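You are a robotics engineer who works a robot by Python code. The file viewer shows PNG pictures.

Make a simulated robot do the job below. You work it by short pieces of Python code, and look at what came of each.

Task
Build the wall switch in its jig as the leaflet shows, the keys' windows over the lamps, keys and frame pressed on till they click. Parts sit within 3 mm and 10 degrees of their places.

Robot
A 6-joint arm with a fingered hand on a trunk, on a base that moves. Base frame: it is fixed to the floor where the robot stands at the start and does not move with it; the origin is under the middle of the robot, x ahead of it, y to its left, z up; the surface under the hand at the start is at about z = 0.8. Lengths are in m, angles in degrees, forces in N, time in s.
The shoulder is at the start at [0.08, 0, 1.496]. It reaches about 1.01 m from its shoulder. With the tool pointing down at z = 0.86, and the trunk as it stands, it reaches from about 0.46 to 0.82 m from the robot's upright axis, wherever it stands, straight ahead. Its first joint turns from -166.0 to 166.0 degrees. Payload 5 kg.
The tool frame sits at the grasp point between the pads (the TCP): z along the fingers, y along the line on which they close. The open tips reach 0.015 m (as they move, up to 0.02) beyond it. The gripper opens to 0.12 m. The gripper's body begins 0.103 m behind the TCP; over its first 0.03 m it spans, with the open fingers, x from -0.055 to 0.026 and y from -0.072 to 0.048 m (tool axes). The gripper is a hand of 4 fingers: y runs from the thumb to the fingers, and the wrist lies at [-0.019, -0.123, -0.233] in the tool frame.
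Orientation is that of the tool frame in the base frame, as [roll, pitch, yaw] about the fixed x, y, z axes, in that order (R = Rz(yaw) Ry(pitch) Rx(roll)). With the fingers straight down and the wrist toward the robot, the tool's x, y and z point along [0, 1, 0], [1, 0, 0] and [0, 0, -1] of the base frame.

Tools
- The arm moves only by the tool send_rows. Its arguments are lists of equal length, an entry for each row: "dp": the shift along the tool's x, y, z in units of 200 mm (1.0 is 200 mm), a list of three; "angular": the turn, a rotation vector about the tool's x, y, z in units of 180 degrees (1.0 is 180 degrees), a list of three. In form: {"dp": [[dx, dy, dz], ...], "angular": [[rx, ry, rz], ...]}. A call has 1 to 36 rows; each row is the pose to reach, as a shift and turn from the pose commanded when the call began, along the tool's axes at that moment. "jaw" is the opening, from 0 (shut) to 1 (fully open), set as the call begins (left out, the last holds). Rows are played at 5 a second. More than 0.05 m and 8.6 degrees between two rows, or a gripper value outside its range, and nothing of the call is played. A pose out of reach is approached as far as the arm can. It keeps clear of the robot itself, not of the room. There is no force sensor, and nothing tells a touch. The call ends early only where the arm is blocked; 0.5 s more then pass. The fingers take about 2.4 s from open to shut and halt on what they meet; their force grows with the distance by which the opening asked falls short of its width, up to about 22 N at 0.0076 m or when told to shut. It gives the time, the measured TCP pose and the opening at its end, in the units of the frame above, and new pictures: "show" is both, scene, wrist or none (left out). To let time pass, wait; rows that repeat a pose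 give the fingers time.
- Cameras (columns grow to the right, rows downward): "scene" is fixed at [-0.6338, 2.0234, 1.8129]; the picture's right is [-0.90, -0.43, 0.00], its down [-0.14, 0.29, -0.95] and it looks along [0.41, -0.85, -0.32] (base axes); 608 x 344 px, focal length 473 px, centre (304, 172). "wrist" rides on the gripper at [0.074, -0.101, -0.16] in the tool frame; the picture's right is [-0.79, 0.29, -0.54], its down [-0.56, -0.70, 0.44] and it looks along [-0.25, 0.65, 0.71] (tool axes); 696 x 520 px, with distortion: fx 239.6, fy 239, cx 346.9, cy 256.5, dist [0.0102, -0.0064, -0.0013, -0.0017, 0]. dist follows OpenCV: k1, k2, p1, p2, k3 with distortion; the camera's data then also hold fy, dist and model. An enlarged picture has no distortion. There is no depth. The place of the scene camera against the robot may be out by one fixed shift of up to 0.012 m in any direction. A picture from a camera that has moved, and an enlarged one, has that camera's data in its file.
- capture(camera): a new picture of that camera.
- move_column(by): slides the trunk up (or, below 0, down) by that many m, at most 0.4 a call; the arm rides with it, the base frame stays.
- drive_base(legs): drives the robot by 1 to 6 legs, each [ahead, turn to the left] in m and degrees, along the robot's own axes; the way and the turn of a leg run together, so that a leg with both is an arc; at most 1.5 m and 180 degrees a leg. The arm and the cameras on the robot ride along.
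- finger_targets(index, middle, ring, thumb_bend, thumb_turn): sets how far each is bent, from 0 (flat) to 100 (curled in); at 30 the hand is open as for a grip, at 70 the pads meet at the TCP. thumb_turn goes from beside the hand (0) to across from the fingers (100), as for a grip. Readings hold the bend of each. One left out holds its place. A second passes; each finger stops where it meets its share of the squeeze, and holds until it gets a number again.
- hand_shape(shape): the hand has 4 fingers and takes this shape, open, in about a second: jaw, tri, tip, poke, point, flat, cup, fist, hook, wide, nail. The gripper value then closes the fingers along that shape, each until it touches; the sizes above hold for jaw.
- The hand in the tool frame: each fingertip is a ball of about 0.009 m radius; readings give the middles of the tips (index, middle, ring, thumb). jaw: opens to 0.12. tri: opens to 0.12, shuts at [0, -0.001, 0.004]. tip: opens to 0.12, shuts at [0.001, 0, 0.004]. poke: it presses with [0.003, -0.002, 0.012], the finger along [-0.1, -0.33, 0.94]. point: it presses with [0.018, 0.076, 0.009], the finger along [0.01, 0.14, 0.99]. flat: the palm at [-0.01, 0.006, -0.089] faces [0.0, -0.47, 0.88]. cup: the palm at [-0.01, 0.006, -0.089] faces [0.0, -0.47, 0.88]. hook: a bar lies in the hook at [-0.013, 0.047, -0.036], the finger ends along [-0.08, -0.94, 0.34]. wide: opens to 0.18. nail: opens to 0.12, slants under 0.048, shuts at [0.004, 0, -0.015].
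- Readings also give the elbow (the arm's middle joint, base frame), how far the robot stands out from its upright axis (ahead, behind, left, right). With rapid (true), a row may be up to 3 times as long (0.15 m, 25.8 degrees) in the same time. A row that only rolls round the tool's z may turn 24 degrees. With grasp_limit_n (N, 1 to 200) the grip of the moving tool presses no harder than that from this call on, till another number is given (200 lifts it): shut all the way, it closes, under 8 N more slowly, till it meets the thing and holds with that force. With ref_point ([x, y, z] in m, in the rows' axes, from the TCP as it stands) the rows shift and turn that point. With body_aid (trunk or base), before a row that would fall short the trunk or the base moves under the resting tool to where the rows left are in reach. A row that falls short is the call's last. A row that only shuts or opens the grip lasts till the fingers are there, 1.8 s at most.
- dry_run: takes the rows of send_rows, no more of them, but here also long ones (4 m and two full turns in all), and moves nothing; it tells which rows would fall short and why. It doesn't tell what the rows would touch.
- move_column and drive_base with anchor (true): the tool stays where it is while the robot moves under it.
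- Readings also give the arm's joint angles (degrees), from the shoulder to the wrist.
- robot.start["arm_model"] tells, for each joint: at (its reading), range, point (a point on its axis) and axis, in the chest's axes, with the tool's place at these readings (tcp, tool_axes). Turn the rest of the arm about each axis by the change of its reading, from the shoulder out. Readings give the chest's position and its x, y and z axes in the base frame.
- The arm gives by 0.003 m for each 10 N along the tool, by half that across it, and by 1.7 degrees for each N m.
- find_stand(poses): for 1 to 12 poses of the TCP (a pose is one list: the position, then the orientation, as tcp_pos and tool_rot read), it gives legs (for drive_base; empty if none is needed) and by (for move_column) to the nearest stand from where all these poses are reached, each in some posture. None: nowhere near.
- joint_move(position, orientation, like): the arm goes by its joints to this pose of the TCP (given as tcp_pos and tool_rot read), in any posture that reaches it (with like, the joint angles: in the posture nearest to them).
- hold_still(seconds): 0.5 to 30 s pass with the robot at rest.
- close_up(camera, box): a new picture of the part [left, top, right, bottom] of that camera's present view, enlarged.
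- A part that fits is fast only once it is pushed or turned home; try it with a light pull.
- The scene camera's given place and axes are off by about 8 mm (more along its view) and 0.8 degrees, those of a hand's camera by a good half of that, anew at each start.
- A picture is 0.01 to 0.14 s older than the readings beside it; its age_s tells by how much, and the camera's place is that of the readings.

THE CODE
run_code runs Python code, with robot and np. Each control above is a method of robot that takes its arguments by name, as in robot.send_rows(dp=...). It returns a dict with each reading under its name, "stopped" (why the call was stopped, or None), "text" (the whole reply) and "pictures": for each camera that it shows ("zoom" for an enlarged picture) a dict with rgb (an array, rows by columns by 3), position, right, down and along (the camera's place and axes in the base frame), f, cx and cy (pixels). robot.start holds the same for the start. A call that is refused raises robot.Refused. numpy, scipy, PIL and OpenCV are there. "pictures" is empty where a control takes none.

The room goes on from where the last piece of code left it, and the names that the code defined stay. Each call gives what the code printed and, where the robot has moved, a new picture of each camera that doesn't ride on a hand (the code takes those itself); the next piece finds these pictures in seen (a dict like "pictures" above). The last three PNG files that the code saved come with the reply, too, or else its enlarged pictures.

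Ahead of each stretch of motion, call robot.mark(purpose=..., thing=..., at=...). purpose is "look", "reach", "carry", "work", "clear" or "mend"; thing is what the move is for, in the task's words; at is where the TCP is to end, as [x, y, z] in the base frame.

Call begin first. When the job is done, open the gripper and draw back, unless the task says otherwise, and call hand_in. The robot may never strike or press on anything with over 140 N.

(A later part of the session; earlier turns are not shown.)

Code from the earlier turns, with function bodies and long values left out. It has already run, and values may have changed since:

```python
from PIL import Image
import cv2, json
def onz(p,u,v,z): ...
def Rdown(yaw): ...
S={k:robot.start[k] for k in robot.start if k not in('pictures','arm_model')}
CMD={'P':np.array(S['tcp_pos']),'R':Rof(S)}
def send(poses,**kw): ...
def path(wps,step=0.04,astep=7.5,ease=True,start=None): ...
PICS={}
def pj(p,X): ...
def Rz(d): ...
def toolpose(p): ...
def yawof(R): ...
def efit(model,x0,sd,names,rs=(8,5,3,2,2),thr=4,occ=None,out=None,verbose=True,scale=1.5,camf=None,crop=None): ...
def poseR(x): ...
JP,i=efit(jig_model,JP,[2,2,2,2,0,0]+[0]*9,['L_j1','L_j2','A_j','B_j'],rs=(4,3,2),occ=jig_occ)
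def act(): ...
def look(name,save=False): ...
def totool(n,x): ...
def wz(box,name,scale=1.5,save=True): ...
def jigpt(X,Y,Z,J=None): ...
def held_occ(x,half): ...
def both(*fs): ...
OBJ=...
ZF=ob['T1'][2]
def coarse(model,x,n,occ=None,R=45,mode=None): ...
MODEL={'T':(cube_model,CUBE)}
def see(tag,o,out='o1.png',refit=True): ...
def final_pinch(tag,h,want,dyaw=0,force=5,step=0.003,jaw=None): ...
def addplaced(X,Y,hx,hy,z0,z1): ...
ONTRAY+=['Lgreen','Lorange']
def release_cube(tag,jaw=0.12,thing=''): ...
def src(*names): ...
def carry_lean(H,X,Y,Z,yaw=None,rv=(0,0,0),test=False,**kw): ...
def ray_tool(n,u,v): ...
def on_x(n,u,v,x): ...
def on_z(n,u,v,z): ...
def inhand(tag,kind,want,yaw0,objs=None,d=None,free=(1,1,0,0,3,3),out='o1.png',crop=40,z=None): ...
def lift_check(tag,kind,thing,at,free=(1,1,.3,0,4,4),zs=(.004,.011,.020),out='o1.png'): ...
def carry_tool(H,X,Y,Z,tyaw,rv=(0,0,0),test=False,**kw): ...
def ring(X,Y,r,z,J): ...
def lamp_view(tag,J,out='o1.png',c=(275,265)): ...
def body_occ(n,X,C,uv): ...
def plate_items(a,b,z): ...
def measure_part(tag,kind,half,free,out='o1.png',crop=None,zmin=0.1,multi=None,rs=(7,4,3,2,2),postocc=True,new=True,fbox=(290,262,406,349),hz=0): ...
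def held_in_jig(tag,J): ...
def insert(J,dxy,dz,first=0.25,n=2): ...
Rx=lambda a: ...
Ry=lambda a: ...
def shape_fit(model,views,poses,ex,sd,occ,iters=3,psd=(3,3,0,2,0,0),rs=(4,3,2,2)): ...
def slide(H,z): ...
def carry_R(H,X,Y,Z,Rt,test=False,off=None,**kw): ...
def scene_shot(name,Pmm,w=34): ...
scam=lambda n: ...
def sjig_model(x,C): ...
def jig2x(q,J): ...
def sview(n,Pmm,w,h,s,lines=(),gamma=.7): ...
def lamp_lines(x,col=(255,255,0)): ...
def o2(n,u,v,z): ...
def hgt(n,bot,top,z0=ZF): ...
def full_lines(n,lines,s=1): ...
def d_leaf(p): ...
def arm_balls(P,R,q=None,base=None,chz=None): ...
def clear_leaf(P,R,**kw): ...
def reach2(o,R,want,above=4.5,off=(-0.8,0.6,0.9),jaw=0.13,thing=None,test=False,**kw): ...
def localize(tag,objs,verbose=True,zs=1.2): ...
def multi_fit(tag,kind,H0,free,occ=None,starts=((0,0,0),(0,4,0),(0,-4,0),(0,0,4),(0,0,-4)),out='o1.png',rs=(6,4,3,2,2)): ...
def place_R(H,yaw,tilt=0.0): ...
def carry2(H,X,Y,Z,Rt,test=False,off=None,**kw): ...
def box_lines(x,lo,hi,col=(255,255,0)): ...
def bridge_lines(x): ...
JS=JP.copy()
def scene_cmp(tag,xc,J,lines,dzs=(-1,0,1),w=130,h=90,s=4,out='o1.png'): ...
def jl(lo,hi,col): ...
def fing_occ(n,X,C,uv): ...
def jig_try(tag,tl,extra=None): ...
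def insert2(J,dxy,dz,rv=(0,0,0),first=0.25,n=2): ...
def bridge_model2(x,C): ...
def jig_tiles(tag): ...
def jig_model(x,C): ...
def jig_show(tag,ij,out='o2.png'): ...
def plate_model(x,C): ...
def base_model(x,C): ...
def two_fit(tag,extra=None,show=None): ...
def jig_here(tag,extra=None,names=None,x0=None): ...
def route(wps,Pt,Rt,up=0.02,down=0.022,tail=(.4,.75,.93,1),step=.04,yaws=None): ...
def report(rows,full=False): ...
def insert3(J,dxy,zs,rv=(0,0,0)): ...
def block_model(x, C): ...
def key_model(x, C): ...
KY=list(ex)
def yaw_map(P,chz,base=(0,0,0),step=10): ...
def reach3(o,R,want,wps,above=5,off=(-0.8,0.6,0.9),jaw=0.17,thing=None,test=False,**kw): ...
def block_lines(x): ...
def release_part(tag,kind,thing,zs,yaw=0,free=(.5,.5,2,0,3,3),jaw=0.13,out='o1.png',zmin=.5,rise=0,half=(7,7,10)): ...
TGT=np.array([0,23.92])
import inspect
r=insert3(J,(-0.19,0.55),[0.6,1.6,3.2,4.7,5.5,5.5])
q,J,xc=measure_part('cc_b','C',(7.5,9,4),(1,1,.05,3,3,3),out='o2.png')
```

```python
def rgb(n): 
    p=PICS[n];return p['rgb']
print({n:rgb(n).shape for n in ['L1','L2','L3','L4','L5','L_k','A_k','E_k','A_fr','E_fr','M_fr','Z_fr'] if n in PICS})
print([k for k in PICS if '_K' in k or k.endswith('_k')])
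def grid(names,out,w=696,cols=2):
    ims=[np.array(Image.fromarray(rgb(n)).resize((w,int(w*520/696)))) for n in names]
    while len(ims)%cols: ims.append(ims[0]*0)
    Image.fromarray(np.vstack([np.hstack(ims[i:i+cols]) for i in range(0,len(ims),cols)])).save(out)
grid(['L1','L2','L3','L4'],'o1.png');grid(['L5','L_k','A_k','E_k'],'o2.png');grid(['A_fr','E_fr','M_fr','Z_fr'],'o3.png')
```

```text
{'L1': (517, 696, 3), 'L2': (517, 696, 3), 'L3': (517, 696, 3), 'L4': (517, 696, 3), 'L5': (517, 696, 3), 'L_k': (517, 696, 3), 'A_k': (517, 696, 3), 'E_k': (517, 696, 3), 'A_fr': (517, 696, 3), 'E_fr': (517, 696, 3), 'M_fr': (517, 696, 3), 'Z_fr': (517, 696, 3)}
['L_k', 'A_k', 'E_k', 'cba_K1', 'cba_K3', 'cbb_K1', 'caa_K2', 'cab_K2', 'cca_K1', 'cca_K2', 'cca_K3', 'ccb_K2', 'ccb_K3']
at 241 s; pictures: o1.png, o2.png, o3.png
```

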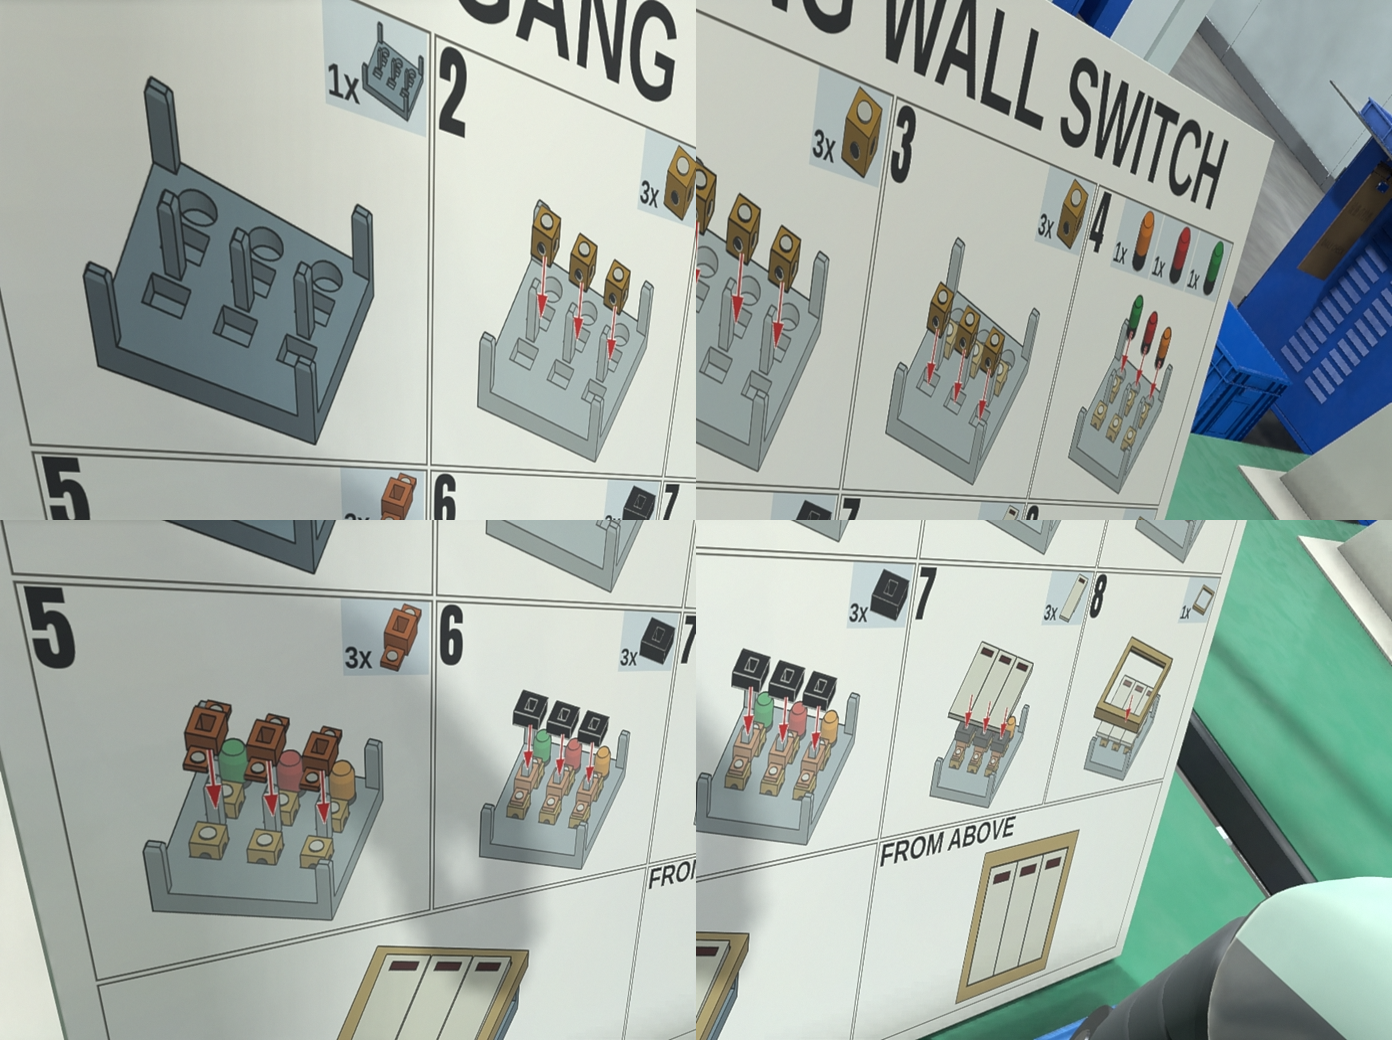

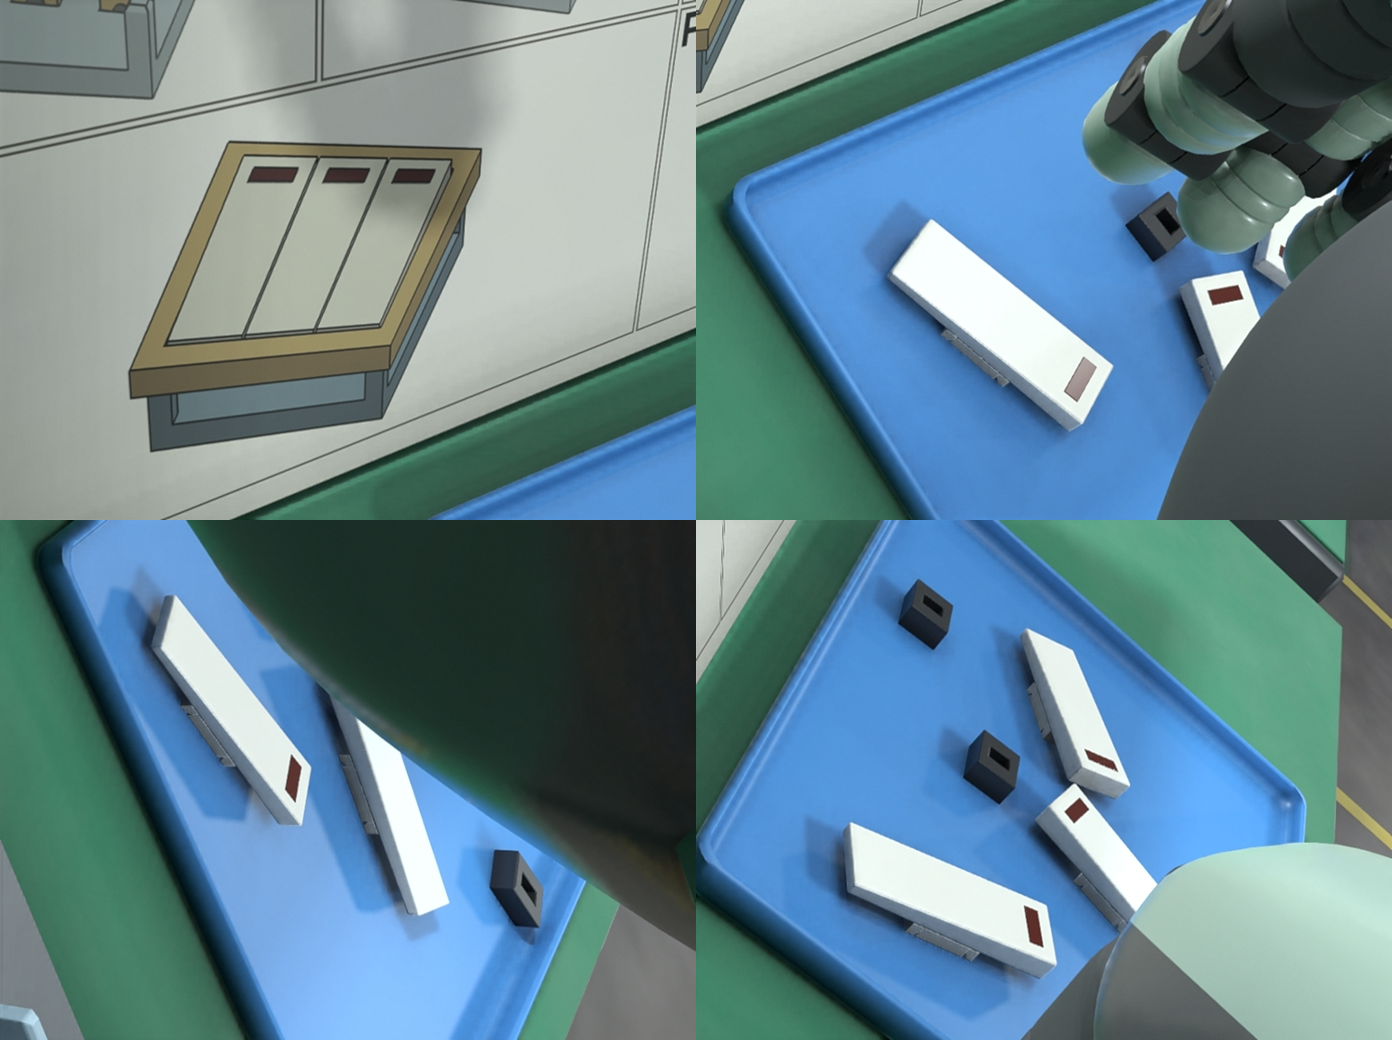

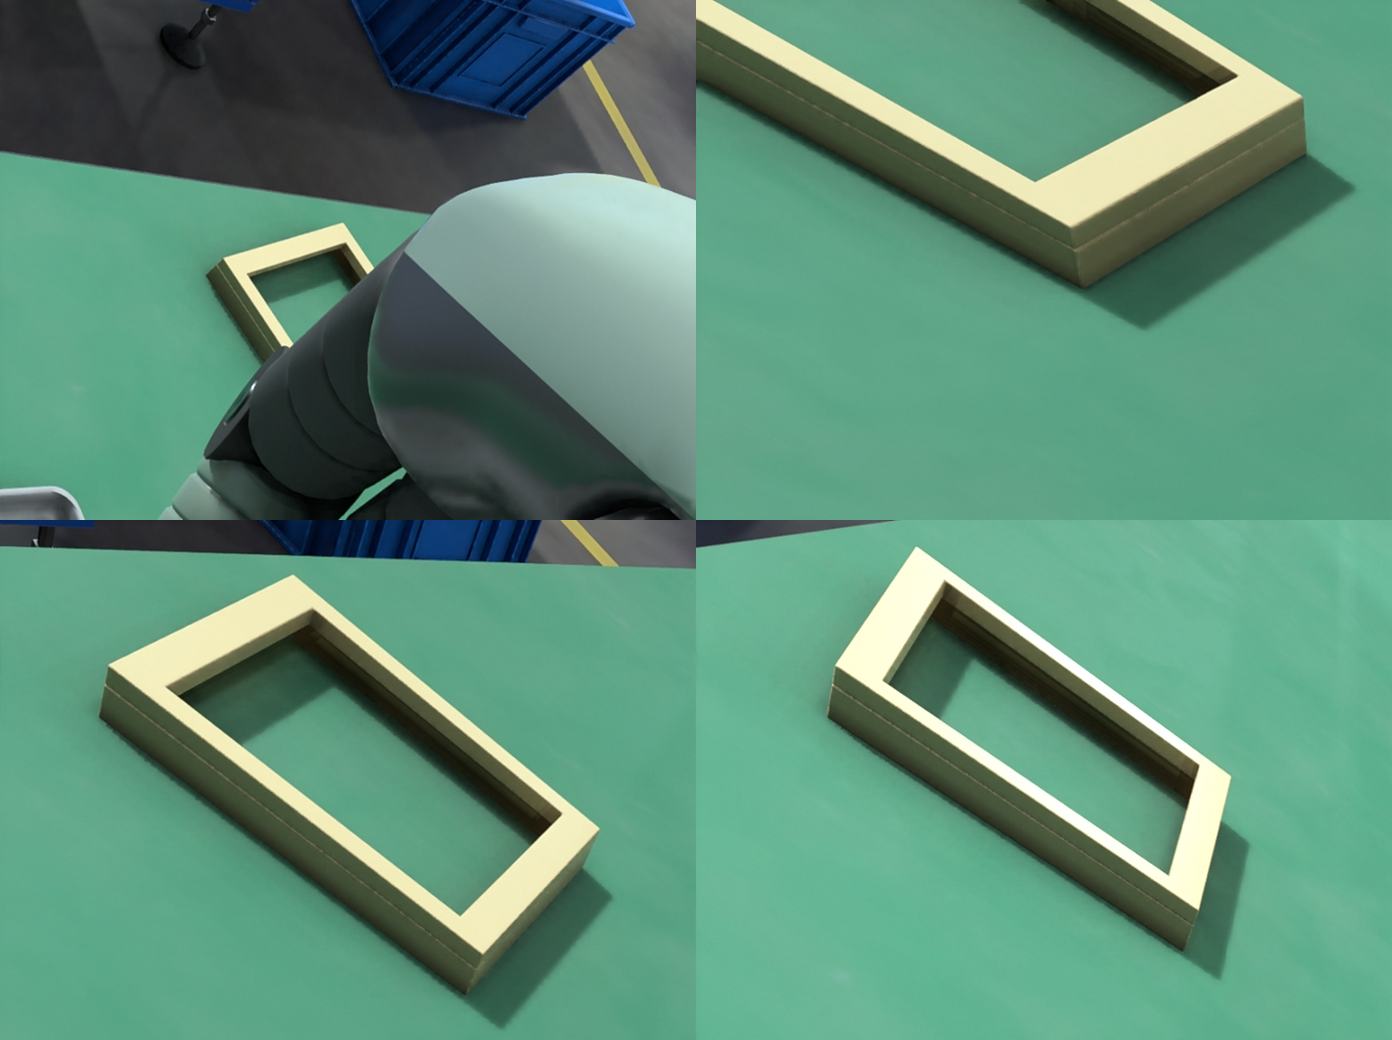

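```python
Pt_,Rt_=toolpose(PICS['cc_r']);Jc,_=jig_here('cc_r',held_occ(np.r_[jigpt(*TGT,16.3),JP[3],0,0],(7,7,10)))
def tool2scene(v):
    X=Pt_*1000+np.atleast_2d(v)@Rt_.T;q=(X-Jc[:3])@poseR(Jc);return (q@poseR(JS).T+JS[:3])/1000
c0=tool2scene([3,-10,-20])[0]*1000;scene_shot('cc_h',c0,w=56)
L=[]
for y in range(-60,61,10): L.append((tool2scene([[-8,y,0],[-8,y,-40]]),(255,255,0) if y else (255,0,0)))
for z in range(-40,1,10): L.append((tool2scene([[-8,-60,z],[-8,60,z]]),(255,255,0)))
a=sview('cc_h',c0,330,200,4,L);b=sview('cc_h',c0,330,200,4,[])
Image.fromarray(a).save('o1.png');Image.fromarray(b).save('o2.png')
```

```text
base in plate [ 0.39  0.13 -0.24] 77 0.99
at 241 s; pictures: o1.png, o2.png
```

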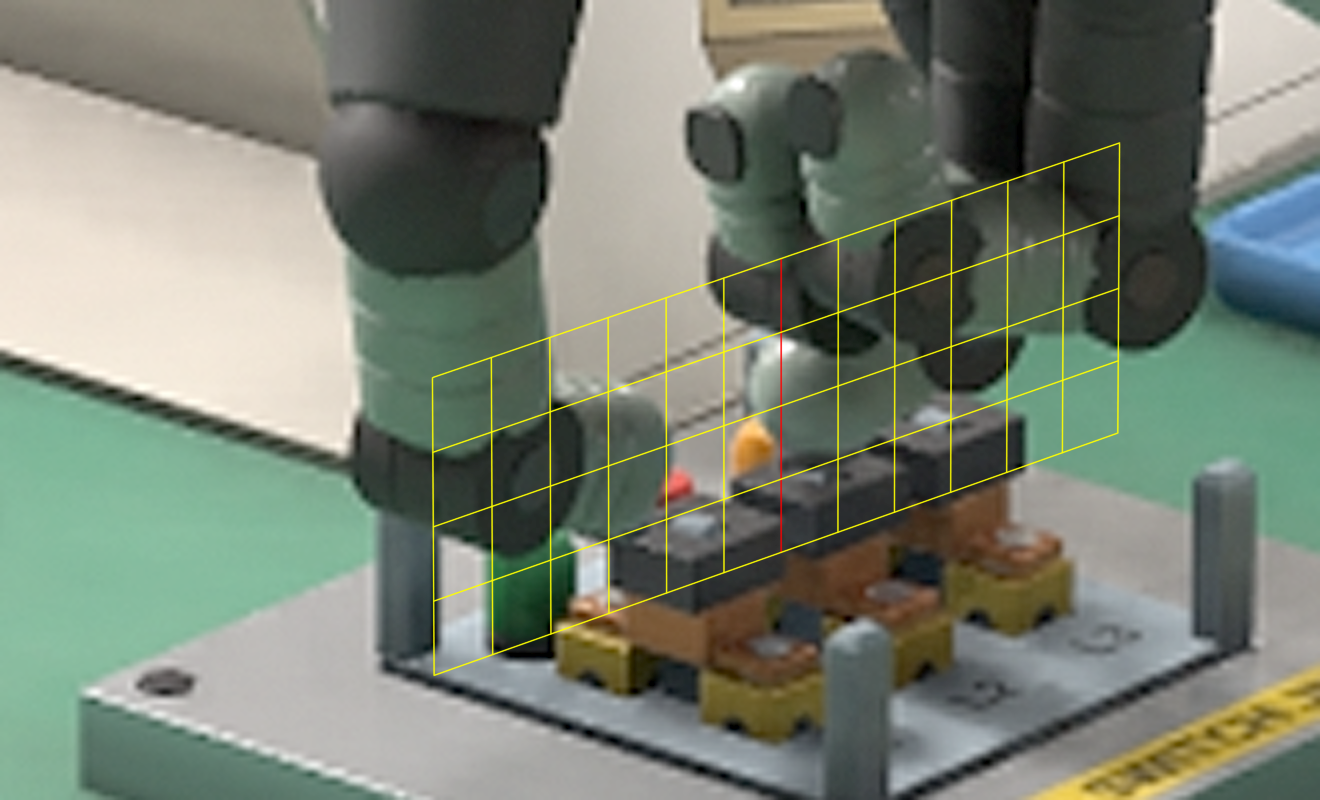

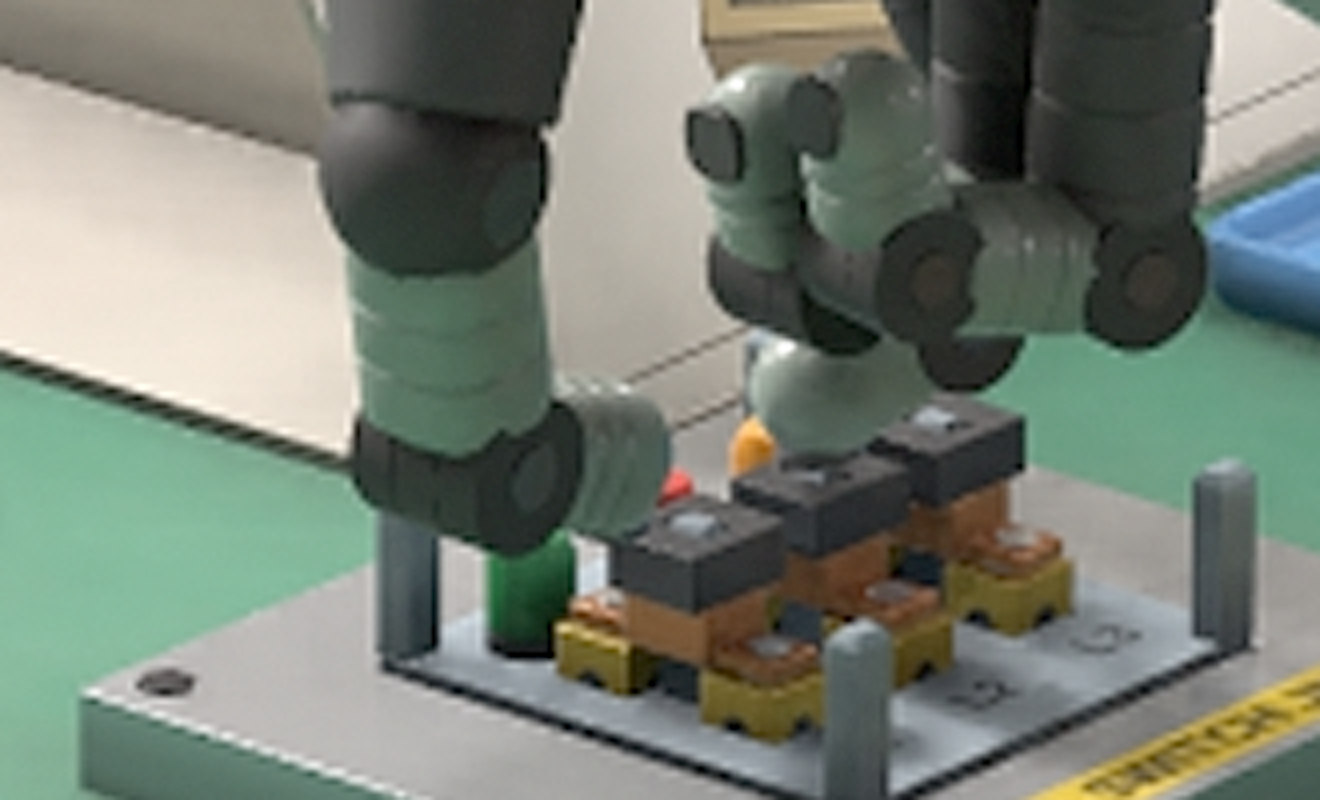

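```python
ONTRAY=['K1','K2','K3']
RK=Rdown(-31-96);wantK=np.array([-0.2,-4.0,0.8])
reach3('K2',RK,wantK,[(.405,-.21,.862),(.35,-.33,.862)],above=7,off=(-1.8,2.2,2.2),jaw=.21,thing='key',test=True,up=.012,down=.02)
```

```text
[[   0.42    -0.166    0.841 -110.853    7.      -1.     108.     -39.    -112.      91.       0.      92.       0.     945.   ]
 [   0.42    -0.166    0.85  -110.853    7.      -1.     109.     -39.    -113.      90.       0.      97.       0.     946.   ]
 [   0.413   -0.189    0.858 -112.121   11.      -1.     110.     -40.    -112.      87.       0.      99.       0.     946.   ]
 [   0.397   -0.23     0.862 -114.428   17.      -1.     111.     -40.    -110.      83.       0.     100.      19.     946.   ]
 [   0.379   -0.271    0.862 -116.735   24.      -0.     110.     -39.    -107.      79.       0.      86.      19.     946.   ]
 [   0.359   -0.311    0.862 -119.042   31.       1.     109.     -38.    -105.      76.       0.      86.      19.     946.   ]
 [   0.34    -0.351    0.861 -121.348   38.       2.     107.     -38.    -102.      73.       0.      90.      19.     948.   ]
 [   0.32    -0.39     0.852 -123.655   43.       4.     104.     -37.     -99.      71.       0.      91.      19.     950.   ]
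 [   0.299   -0.428    0.839 -125.962   49.       6.      99.     -36.     -94.      71.       0.      91.      19.     952.   ]
 [   0.29    -0.445    0.832 -127.      51.       7.      96.     -36.     -93.      70.       0.      90.      19.     954.   ]
 [   0.29    -0.445    0.824 -127.      51.       7.      95.     -36.     -92.      71.       0.      86.      19.     954.   ]
 [   0.29    -0.445    0.817 -127.      51.       7.      94.     -36.     -91.      72.       0.      83.      19.     954.   ]
 [   0.29    -0.445    0.814 -127.      51.       7.      94.     -36.     -90.      72.       0.      81.      19.     954.   ]
 [   0.29    -0.445    0.812 -127.      51.       7.      93.     -36.     -90.      72.       0.      80.      19.     954.   ]]
rows 14 min leaflet 80.0 max ik err 0.0 q2 min -1.0 q6 min -113.0 low arm 945.0
every row is in reach
fingertips at the last pose, as now bent (base frame): [[0.281, -0.462, 0.828], [0.283, -0.434, 0.872], [0.268, -0.418, 0.881], [0.304, -0.429, 0.83]]
at 241 s; pictures: scene
```

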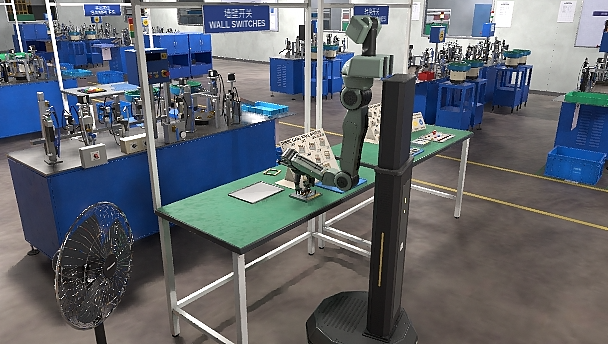

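```python
r=reach3('K2',RK,wantK,[(.405,-.21,.862),(.35,-.33,.862)],above=7,off=(-1.8,2.2,2.2),jaw=.21,thing='key',up=.012,down=.02)
look('k2a');d=localize('k2a',['K1','K3']);wz([232,218,464,392],'k2a_f',save=False)
Image.fromarray(rgb('k2a')).save('o2.png')
model,ex=MODEL['K'];x=np.r_[np.array(OBJ['K2'][:3])-d,OBJ['K2'][3],0,0,ex];oc=both(fing_occ,body_occ);x=coarse(model,x,'k2a_f',oc,R=25)
x,i=efit(model,x,[3,3,0,4,0,0]+[0]*len(ex),['k2a_f'],occ=oc,rs=(8,5,3,2,2),out='o1.png',scale=2,verbose=True)
print((np.r_[x[:3]+d,x[3]]-OBJ['K2']).round(2),totool('k2a_f',x)[0],x[3]-yawof(PICS['k2a']['Rt']),S['fingertips'])
```

```text
rows 14 min leaflet 80.0 max ik err 0.0 q2 min -1.0 q6 min -113.0 low arm 945.0
actual [ 0.2893 -0.446   0.8137] yaw -126.84 tilt [-0.04 -0.24] | off cmd mm [-0.49 -0.96  1.41] [-0.24  0.04  0.17] gap 0.0251
localize [('K1', [1.76, -2.07]), ('K3', [2.0, -1.47])] d [-1.58  1.96  0.6 ] sd [0.22 0.16 0.41] seen-cmd [-2.07  1.    2.01]
fit [ 291.62 -441.61  806.14  -31.13    0.      0.     33.49   11.2     4.12    3.7     7.35   11.5    11.43   24.39   29.27    6.96] n 74/74 inl 0.99 med 0.20 sd [0.05 0.05 0.   0.16 0.   0.   0.   0.   0.   0.   0.   0.   0.   0.   0.   0.  ]
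[-0.16 -0.15  0.   -0.13] [-0.744  -4.9317  7.5889] 95.707109069198 [[0.0043, 0.0221, -0.0149], [-0.0114, -0.005, -0.0562], [-0.0331, -0.0078, -0.0663], [0.0025, -0.0232, -0.017]]
at 244 s; pictures: scene, o2.png, o1.png
```

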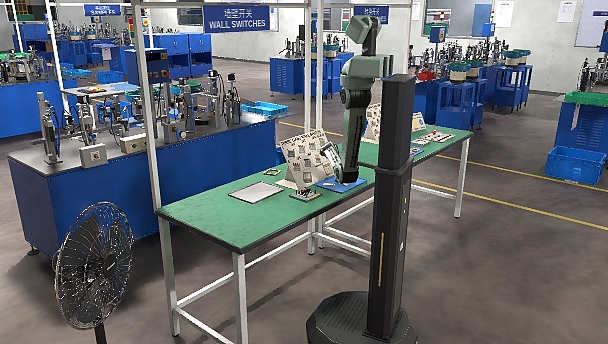

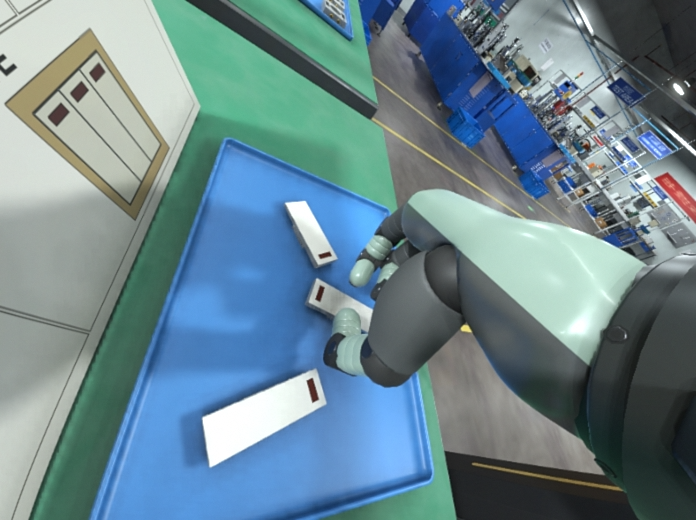

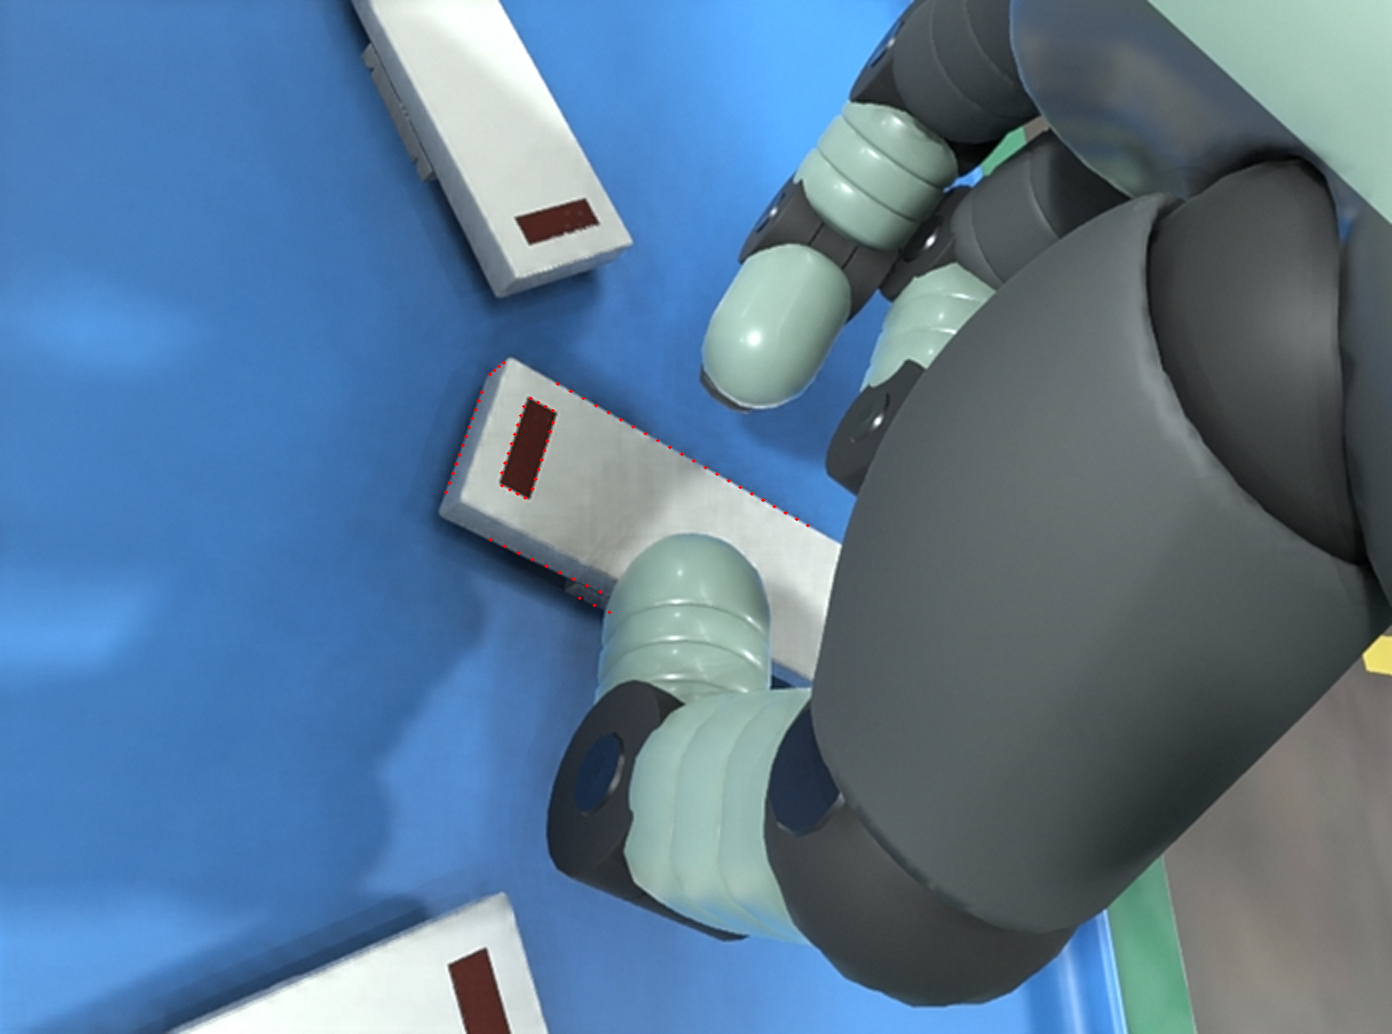

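```python
h=totool('k2a_f',x)[0];wantK=np.array([0.2,-4.3,-0.1])
robot.mark(purpose='reach',thing='key',at=(CMD['P']-[0,0,.0077]).tolist())
final_pinch('k2a',h,wantK,force=5)
KBOX=[255,240,429,370]
def key_inhand(tag,want,yaw0,objs,out='o1.png',free=(1.5,1.5,0,5,3,3)):
    model,ex=MODEL['K'];look(tag);d=localize(tag,objs) if objs else np.array(DLAST);wz(KBOX,tag+'_f',save=False);P,R=toolpose(PICS[tag]);oc=both(fing_occ,body_occ)
    x0=np.r_[P*1000+R@want,yaw0,0,0,ex];x0[2]=ZF-d[2];x0=coarse(model,x0,tag+'_f',oc,R=18)
    x,i=efit(model,x0,list(free)+[0]*len(ex),[tag+'_f'],occ=oc,rs=(6,4,3,2,2),out=out,scale=2)
    H=totool(tag+'_f',x);print('H',H[0].round(2),'yaw in hand %.1f'%(x[3]-yawof(R)),'up in tool',(H[1][:,2]*57.3).round(1)[:2]);return H
H=key_inhand('k2b',wantK,-31,['K1','K3'])
```

```text
part in tool [-0.74 -4.93  7.59] want [ 0.2 -4.3 -0.1]
down: tcp-cmd [-0.4  0.5  2.5] [0.0043, 0.0221, -0.0149] [0.0025, -0.0232, -0.017]
pinched 0.0123 [0.0057, 0.0118, -0.0154] [0.0036, -0.016, -0.0179]
actual [ 0.2875 -0.4429  0.8073] yaw -126.83 tilt [ 0.05 -0.17] | off cmd mm [-1.85  1.06  2.65] [-0.17 -0.05  0.17] gap 0.0123
localize [('K1', [0.74, -0.22]), ('K3', [0.96, 0.23])] d [-0.61  0.16  0.45] sd [0.22 0.16 0.41] seen-cmd [-2.46  1.22  3.1 ]
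fit [ 294.58 -436.01  806.29  -28.58    1.95   -1.37   33.49   11.2     4.12    3.7     7.35   11.5    11.43   24.39   29.27    6.96] n 46/74 inl 0.91 med 0.06 sd [0.15 0.15 0.   0.29 0.79 0.5  0.   0.   0.   0.   0.   0.   0.   0.   0.   0.  ]
H [ 1.5  -9.72  1.09] yaw in hand 98.3 up in tool [-0.9  2.2]
at 247 s; pictures: scene, o1.png
```

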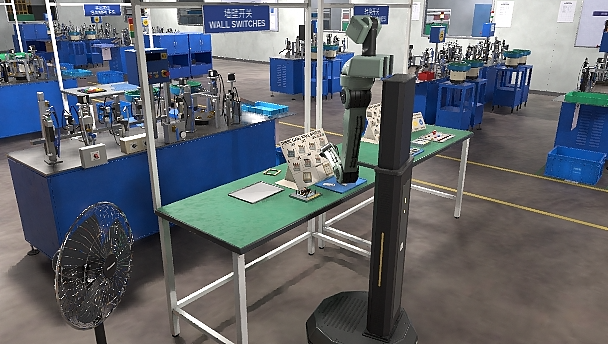

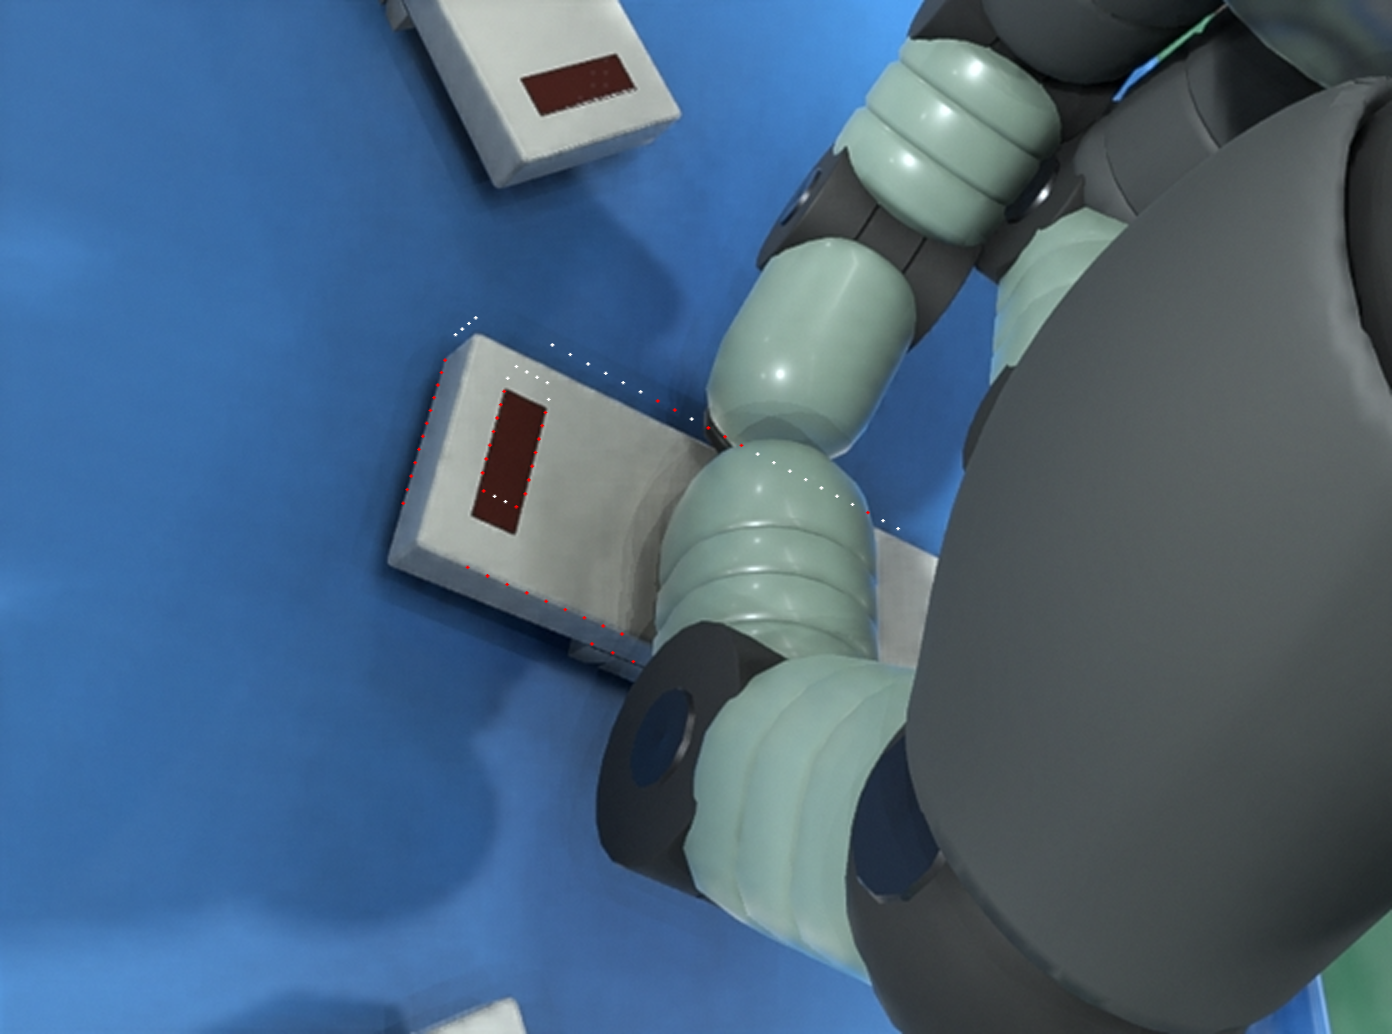

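```python
model,ex=MODEL['K'];P,R=toolpose(PICS['k2b']);oc=both(fing_occ,body_occ)
x0=np.r_[P*1000+R@np.array([1.5,-13,1.1]),-28.5,0,0,ex];x0[2]=ZF-.45
x,i=efit(model,x0,[2,2,0,5,3,3]+[0]*len(ex),['k2b_f'],occ=oc,rs=(8,6,4,3,2,2),out='o1.png',scale=2)
print(totool('k2b_f',x))
c0=np.array([292,-440,815.]);scene_shot('k2b_s',c0,w=44)
Image.fromarray(sview('k2b_s',c0,400,260,3,[])).save('o2.png')
```

```text
fit [ 295.28 -434.57  806.29  -27.17   -1.02   -1.2    33.49   11.2     4.12    3.7     7.35   11.5    11.43   24.39   29.27    6.96] n 65/69 inl 0.94 med 0.15 sd [0.11 0.1  0.   0.22 0.63 0.37 0.   0.   0.   0.   0.   0.   0.   0.   0.   0.  ]
(array([  1.1929, -11.2991,   1.0853]), array([[ 0.9856, -0.1677, -0.021 ],
       [-0.168 , -0.9857, -0.0121],
       [-0.0187,  0.0155, -0.9997]]))
at 247 s; pictures: o1.png, o2.png
```

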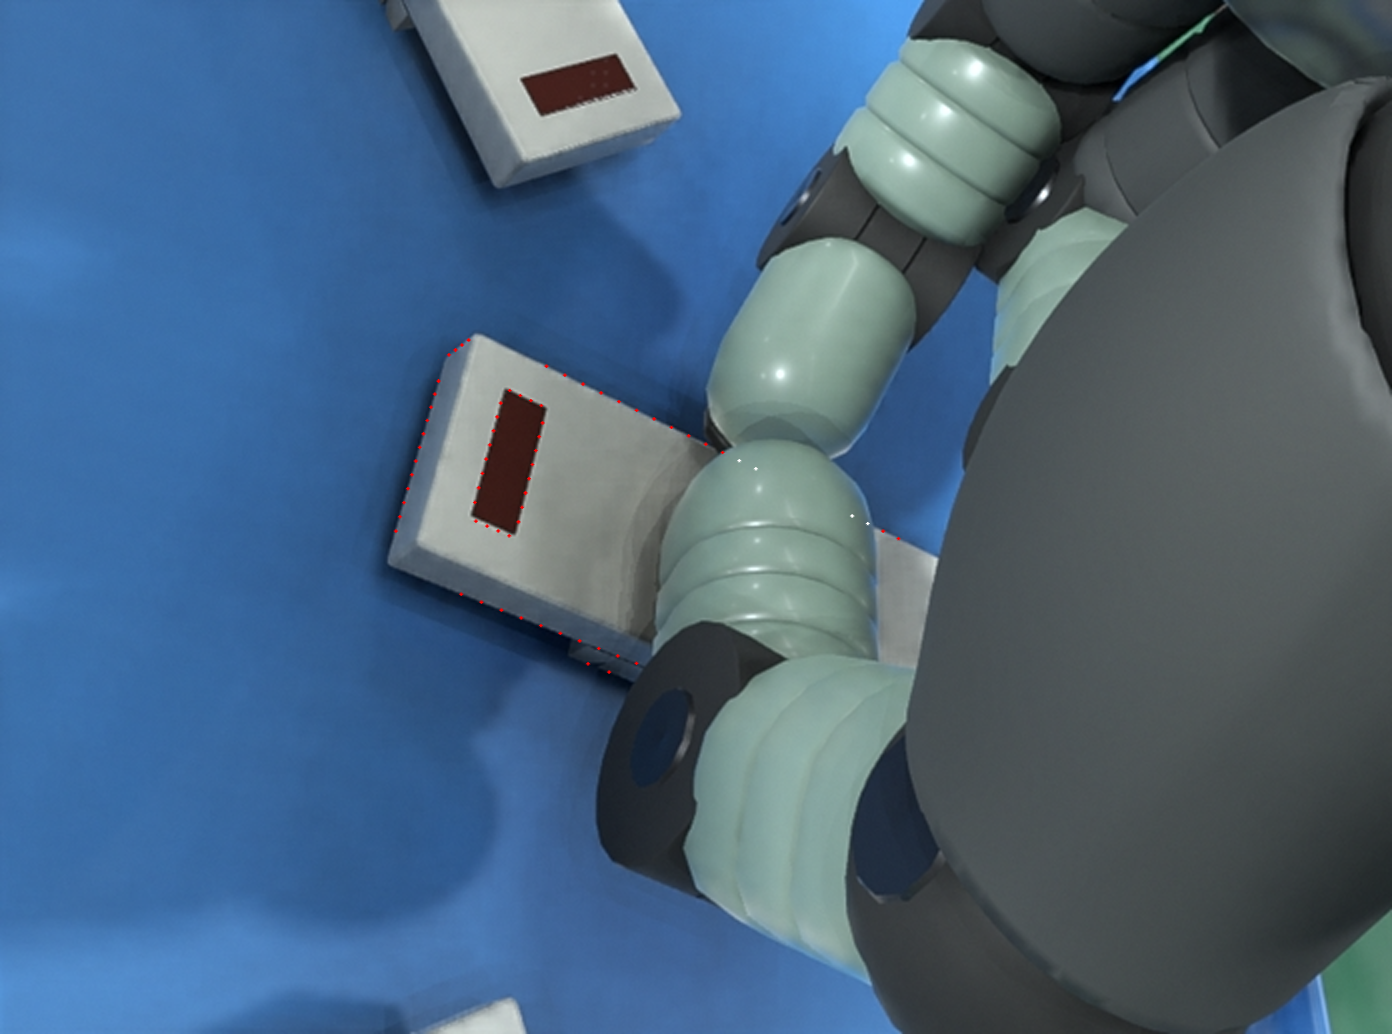

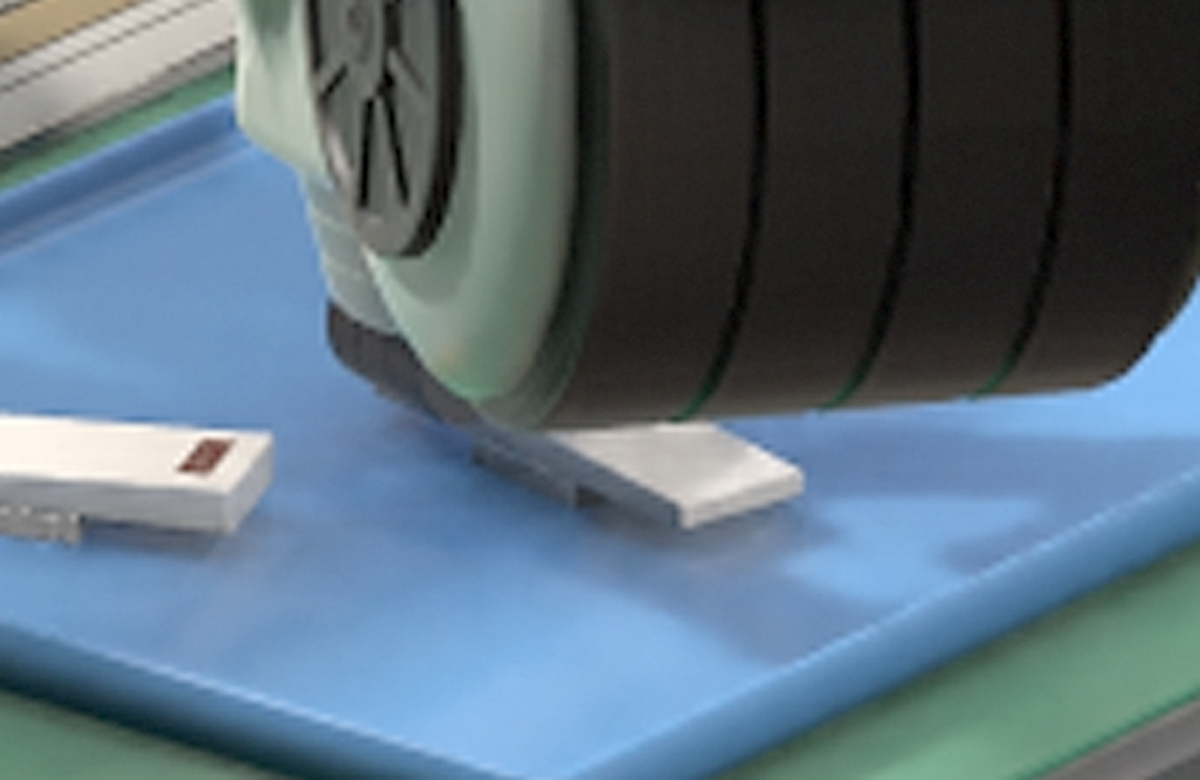

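```python
wz([290,262,406,349],'k2b_g',save=False)
a=rgb('k2b_g');b=rgb('cc_a_f')
def ov(n,pts,col):
    p=PICS[n];P,R=toolpose(p);im=cv2.resize(p['rgb'],None,fx=2,fy=2,interpolation=cv2.INTER_CUBIC)
    im=((im/255.)**.6*255).astype(np.uint8).copy()
    for v in pts:
        u=pj(p,[P+R@np.array(v)])[0]*2+.5;cv2.circle(im,(int(u[0]),int(u[1])),4,col,-1)
    return im[300:900,400:1100]
Image.fromarray(np.hstack([ov('k2b_g',[S['fingertips'][0],S['fingertips'][3]],(255,0,0)),ov('cc_a_f',[[0.0049, 0.013, -0.0143],[0.0017, -0.0167, -0.0158]],(255,0,0))])).save('o1.png')
print({k:S[k] for k in S if 'bend' in k or 'finger' in k})
```

```text
{'finger_gap': 0.0123, 'bend': [74.0, 97.0, 99.0, 48.0, 100.0], 'fingertips': [[0.0057, 0.0118, -0.0154], [-0.0112, -0.0053, -0.0634], [-0.0329, -0.0084, -0.0719], [0.0036, -0.016, -0.0179]]}
at 247 s; pictures: o1.png
```

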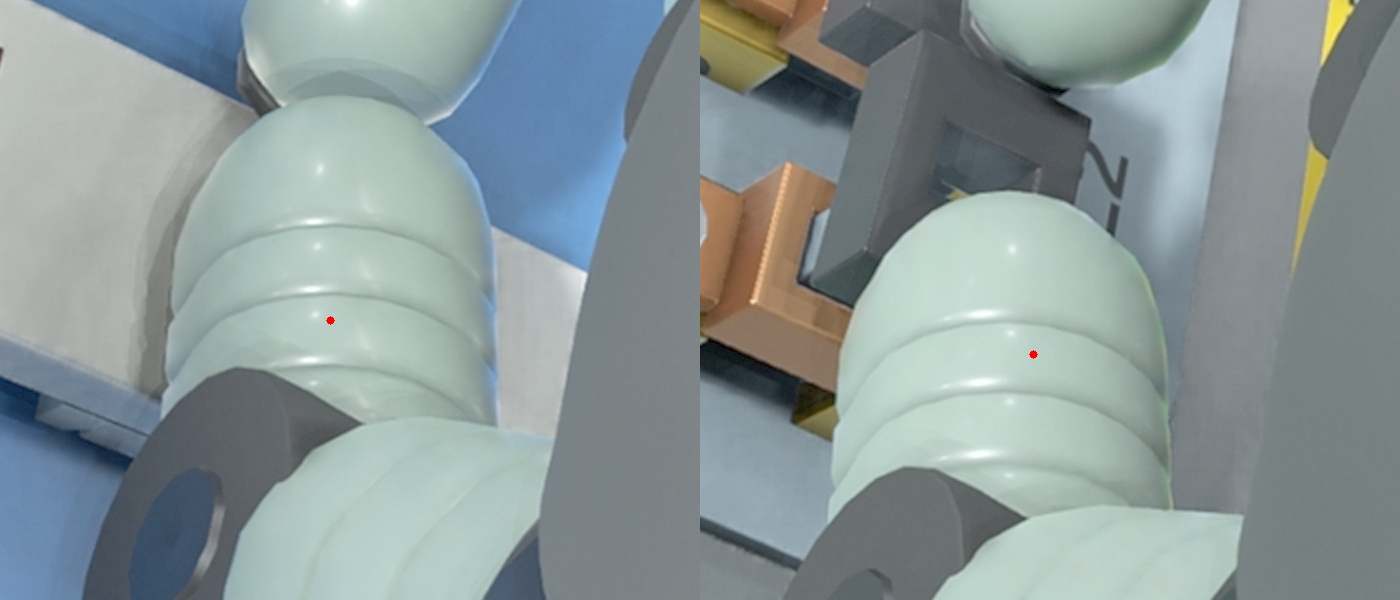

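```python
d=np.array([-0.61,0.16,0.45]);OBJ['K2']=np.r_[x[:3]+d,x[3]];print(OBJ['K2'])
def keycorners(o):
    xx=np.r_[OBJ[o],0,0];Rk=poseR(xx);return np.array([xx[:3]+Rk@np.array([sx*33.5,sy*11.2,11.5 if sx>0 else 7.8]) for sx in(1,-1) for sy in(1,-1)])
for yaw in (-127,-124,-121):
    R=Rdown(yaw);P=OBJ['K2'][:3]-R@np.array([0.2,-4.3,-1.5])
    print(yaw,[(o,((keycorners(o)[:2]-P)@R).round(1).tolist()) for o in('K1','K3')])
# thumb IP joint side face in tool frame from the wrist picture
p=PICS['k2b_f'];P,R=toolpose(p)
for uv in [(660/2,735/2),(600/2,800/2),(640/2,875/2),(740/2,915/2)]:
    o=[]
    for z in(-21,-14):
        X=onz(p,uv,(P[2]-z/1000));o.append((R.T@(np.array(X).ravel()-P)*1000).round(1))
    print(uv,o)
```

```text
[ 294.6689 -434.4054  806.7378  -27.1687]
-127 [('K1', [[6.7, -52.0, -13.0], [-8.7, -68.3, -13.0]]), ('K3', [[24.3, 40.5, -13.0], [38.0, 22.7, -13.0]])]
-124 [('K1', [[9.2, -51.6, -13.0], [-5.3, -68.6, -13.0]]), ('K3', [[21.9, 41.7, -13.0], [36.5, 24.7, -13.0]])]
-121 [('K1', [[11.7, -51.1, -13.0], [-2.0, -68.8, -13.0]]), ('K3', [[19.5, 42.8, -13.0], [34.9, 26.5, -13.0]])]
Traceback (most recent call last):
  File "code243", line 12, in <module>
    X=onz(p,uv,(P[2]-z/1000));o.append((R.T@(np.array(X).ravel()-P)*1000).round(1))
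TypeError: onz() missing 1 required positional argument: 'z'
at 247 s; pictures: none, as the robot has not moved
```

```python
robot.mark(purpose='mend',thing='key',at=(CMD['P']+CMD['R']@np.array([0.001,-0.0062,0.0024])).tolist())
P0=CMD['P'].copy();R0=CMD['R'].copy();R1=Rz(2.0)@R0
key=P0+R0@np.array([1.19,-11.3,0])/1000;P1=key-R1@np.array([0.2,-4.6,0])/1000
r=send([(P0+[0,0,.002],R0),(P0+[0,0,.003],R0),((P0+P1)/2+[0,0,.003],Rz(1)@R0),(P1+[0,0,.003],R1),(P1+[0,0,.003],R1)],jaw=.195)
print(r['finger_gap'],r['fingertips'])
def key_see(tag,o,objs,out='o1.png',free=(3,3,0,4,0,0)):
    look(tag);d=localize(tag,objs) if objs else np.array(DLAST);wz(KBOX,tag+'_f',save=False)
    model,ex=MODEL['K'];x=np.r_[np.array(OBJ[o][:3])-d,OBJ[o][3],0,0,ex];oc=both(fing_occ,body_occ);x=coarse(model,x,tag+'_f',oc,R=30)
    x,i=efit(model,x,list(free)+[0]*len(ex),[tag+'_f'],occ=oc,rs=(8,5,3,2,2),out=out,scale=2,verbose=False)
    new=np.r_[x[:3]+d,x[3]];h=totool(tag+'_f',x);print('n',i['n'],'inl %.2f'%i['inl'],'moved',(new-OBJ[o]).round(2),'in tool',h[0].round(2),'yaw in hand %.1f'%(x[3]-yawof(PICS[tag]['Rt'])));OBJ[o]=new;return h
h=key_see('k2c','K2',['K1','K3'])
```

```text
0.0232 [[0.0037, 0.0212, -0.015], [-0.0115, -0.0041, -0.0548], [-0.0337, -0.0099, -0.0655], [0.0027, -0.0217, -0.0165]]
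actual [ 0.2926 -0.4398  0.8101] yaw -124.97 tilt [-0.03 -0.32] | off cmd mm [-1.77 -0.48  2.45] [-0.32  0.03  0.03] gap 0.0232
localize [('K1', [1.22, -2.34]), ('K3', [1.27, -2.31])] d [-1.21  2.33  0.05] sd [0.23 0.16 0.43] seen-cmd [-2.98  1.85  2.5 ]
n 72 inl 0.99 moved [-0.1   0.4   0.   -0.43] in tool [ 0.67 -4.68  3.39] yaw in hand 97.4
at 249 s; pictures: scene, o1.png
```

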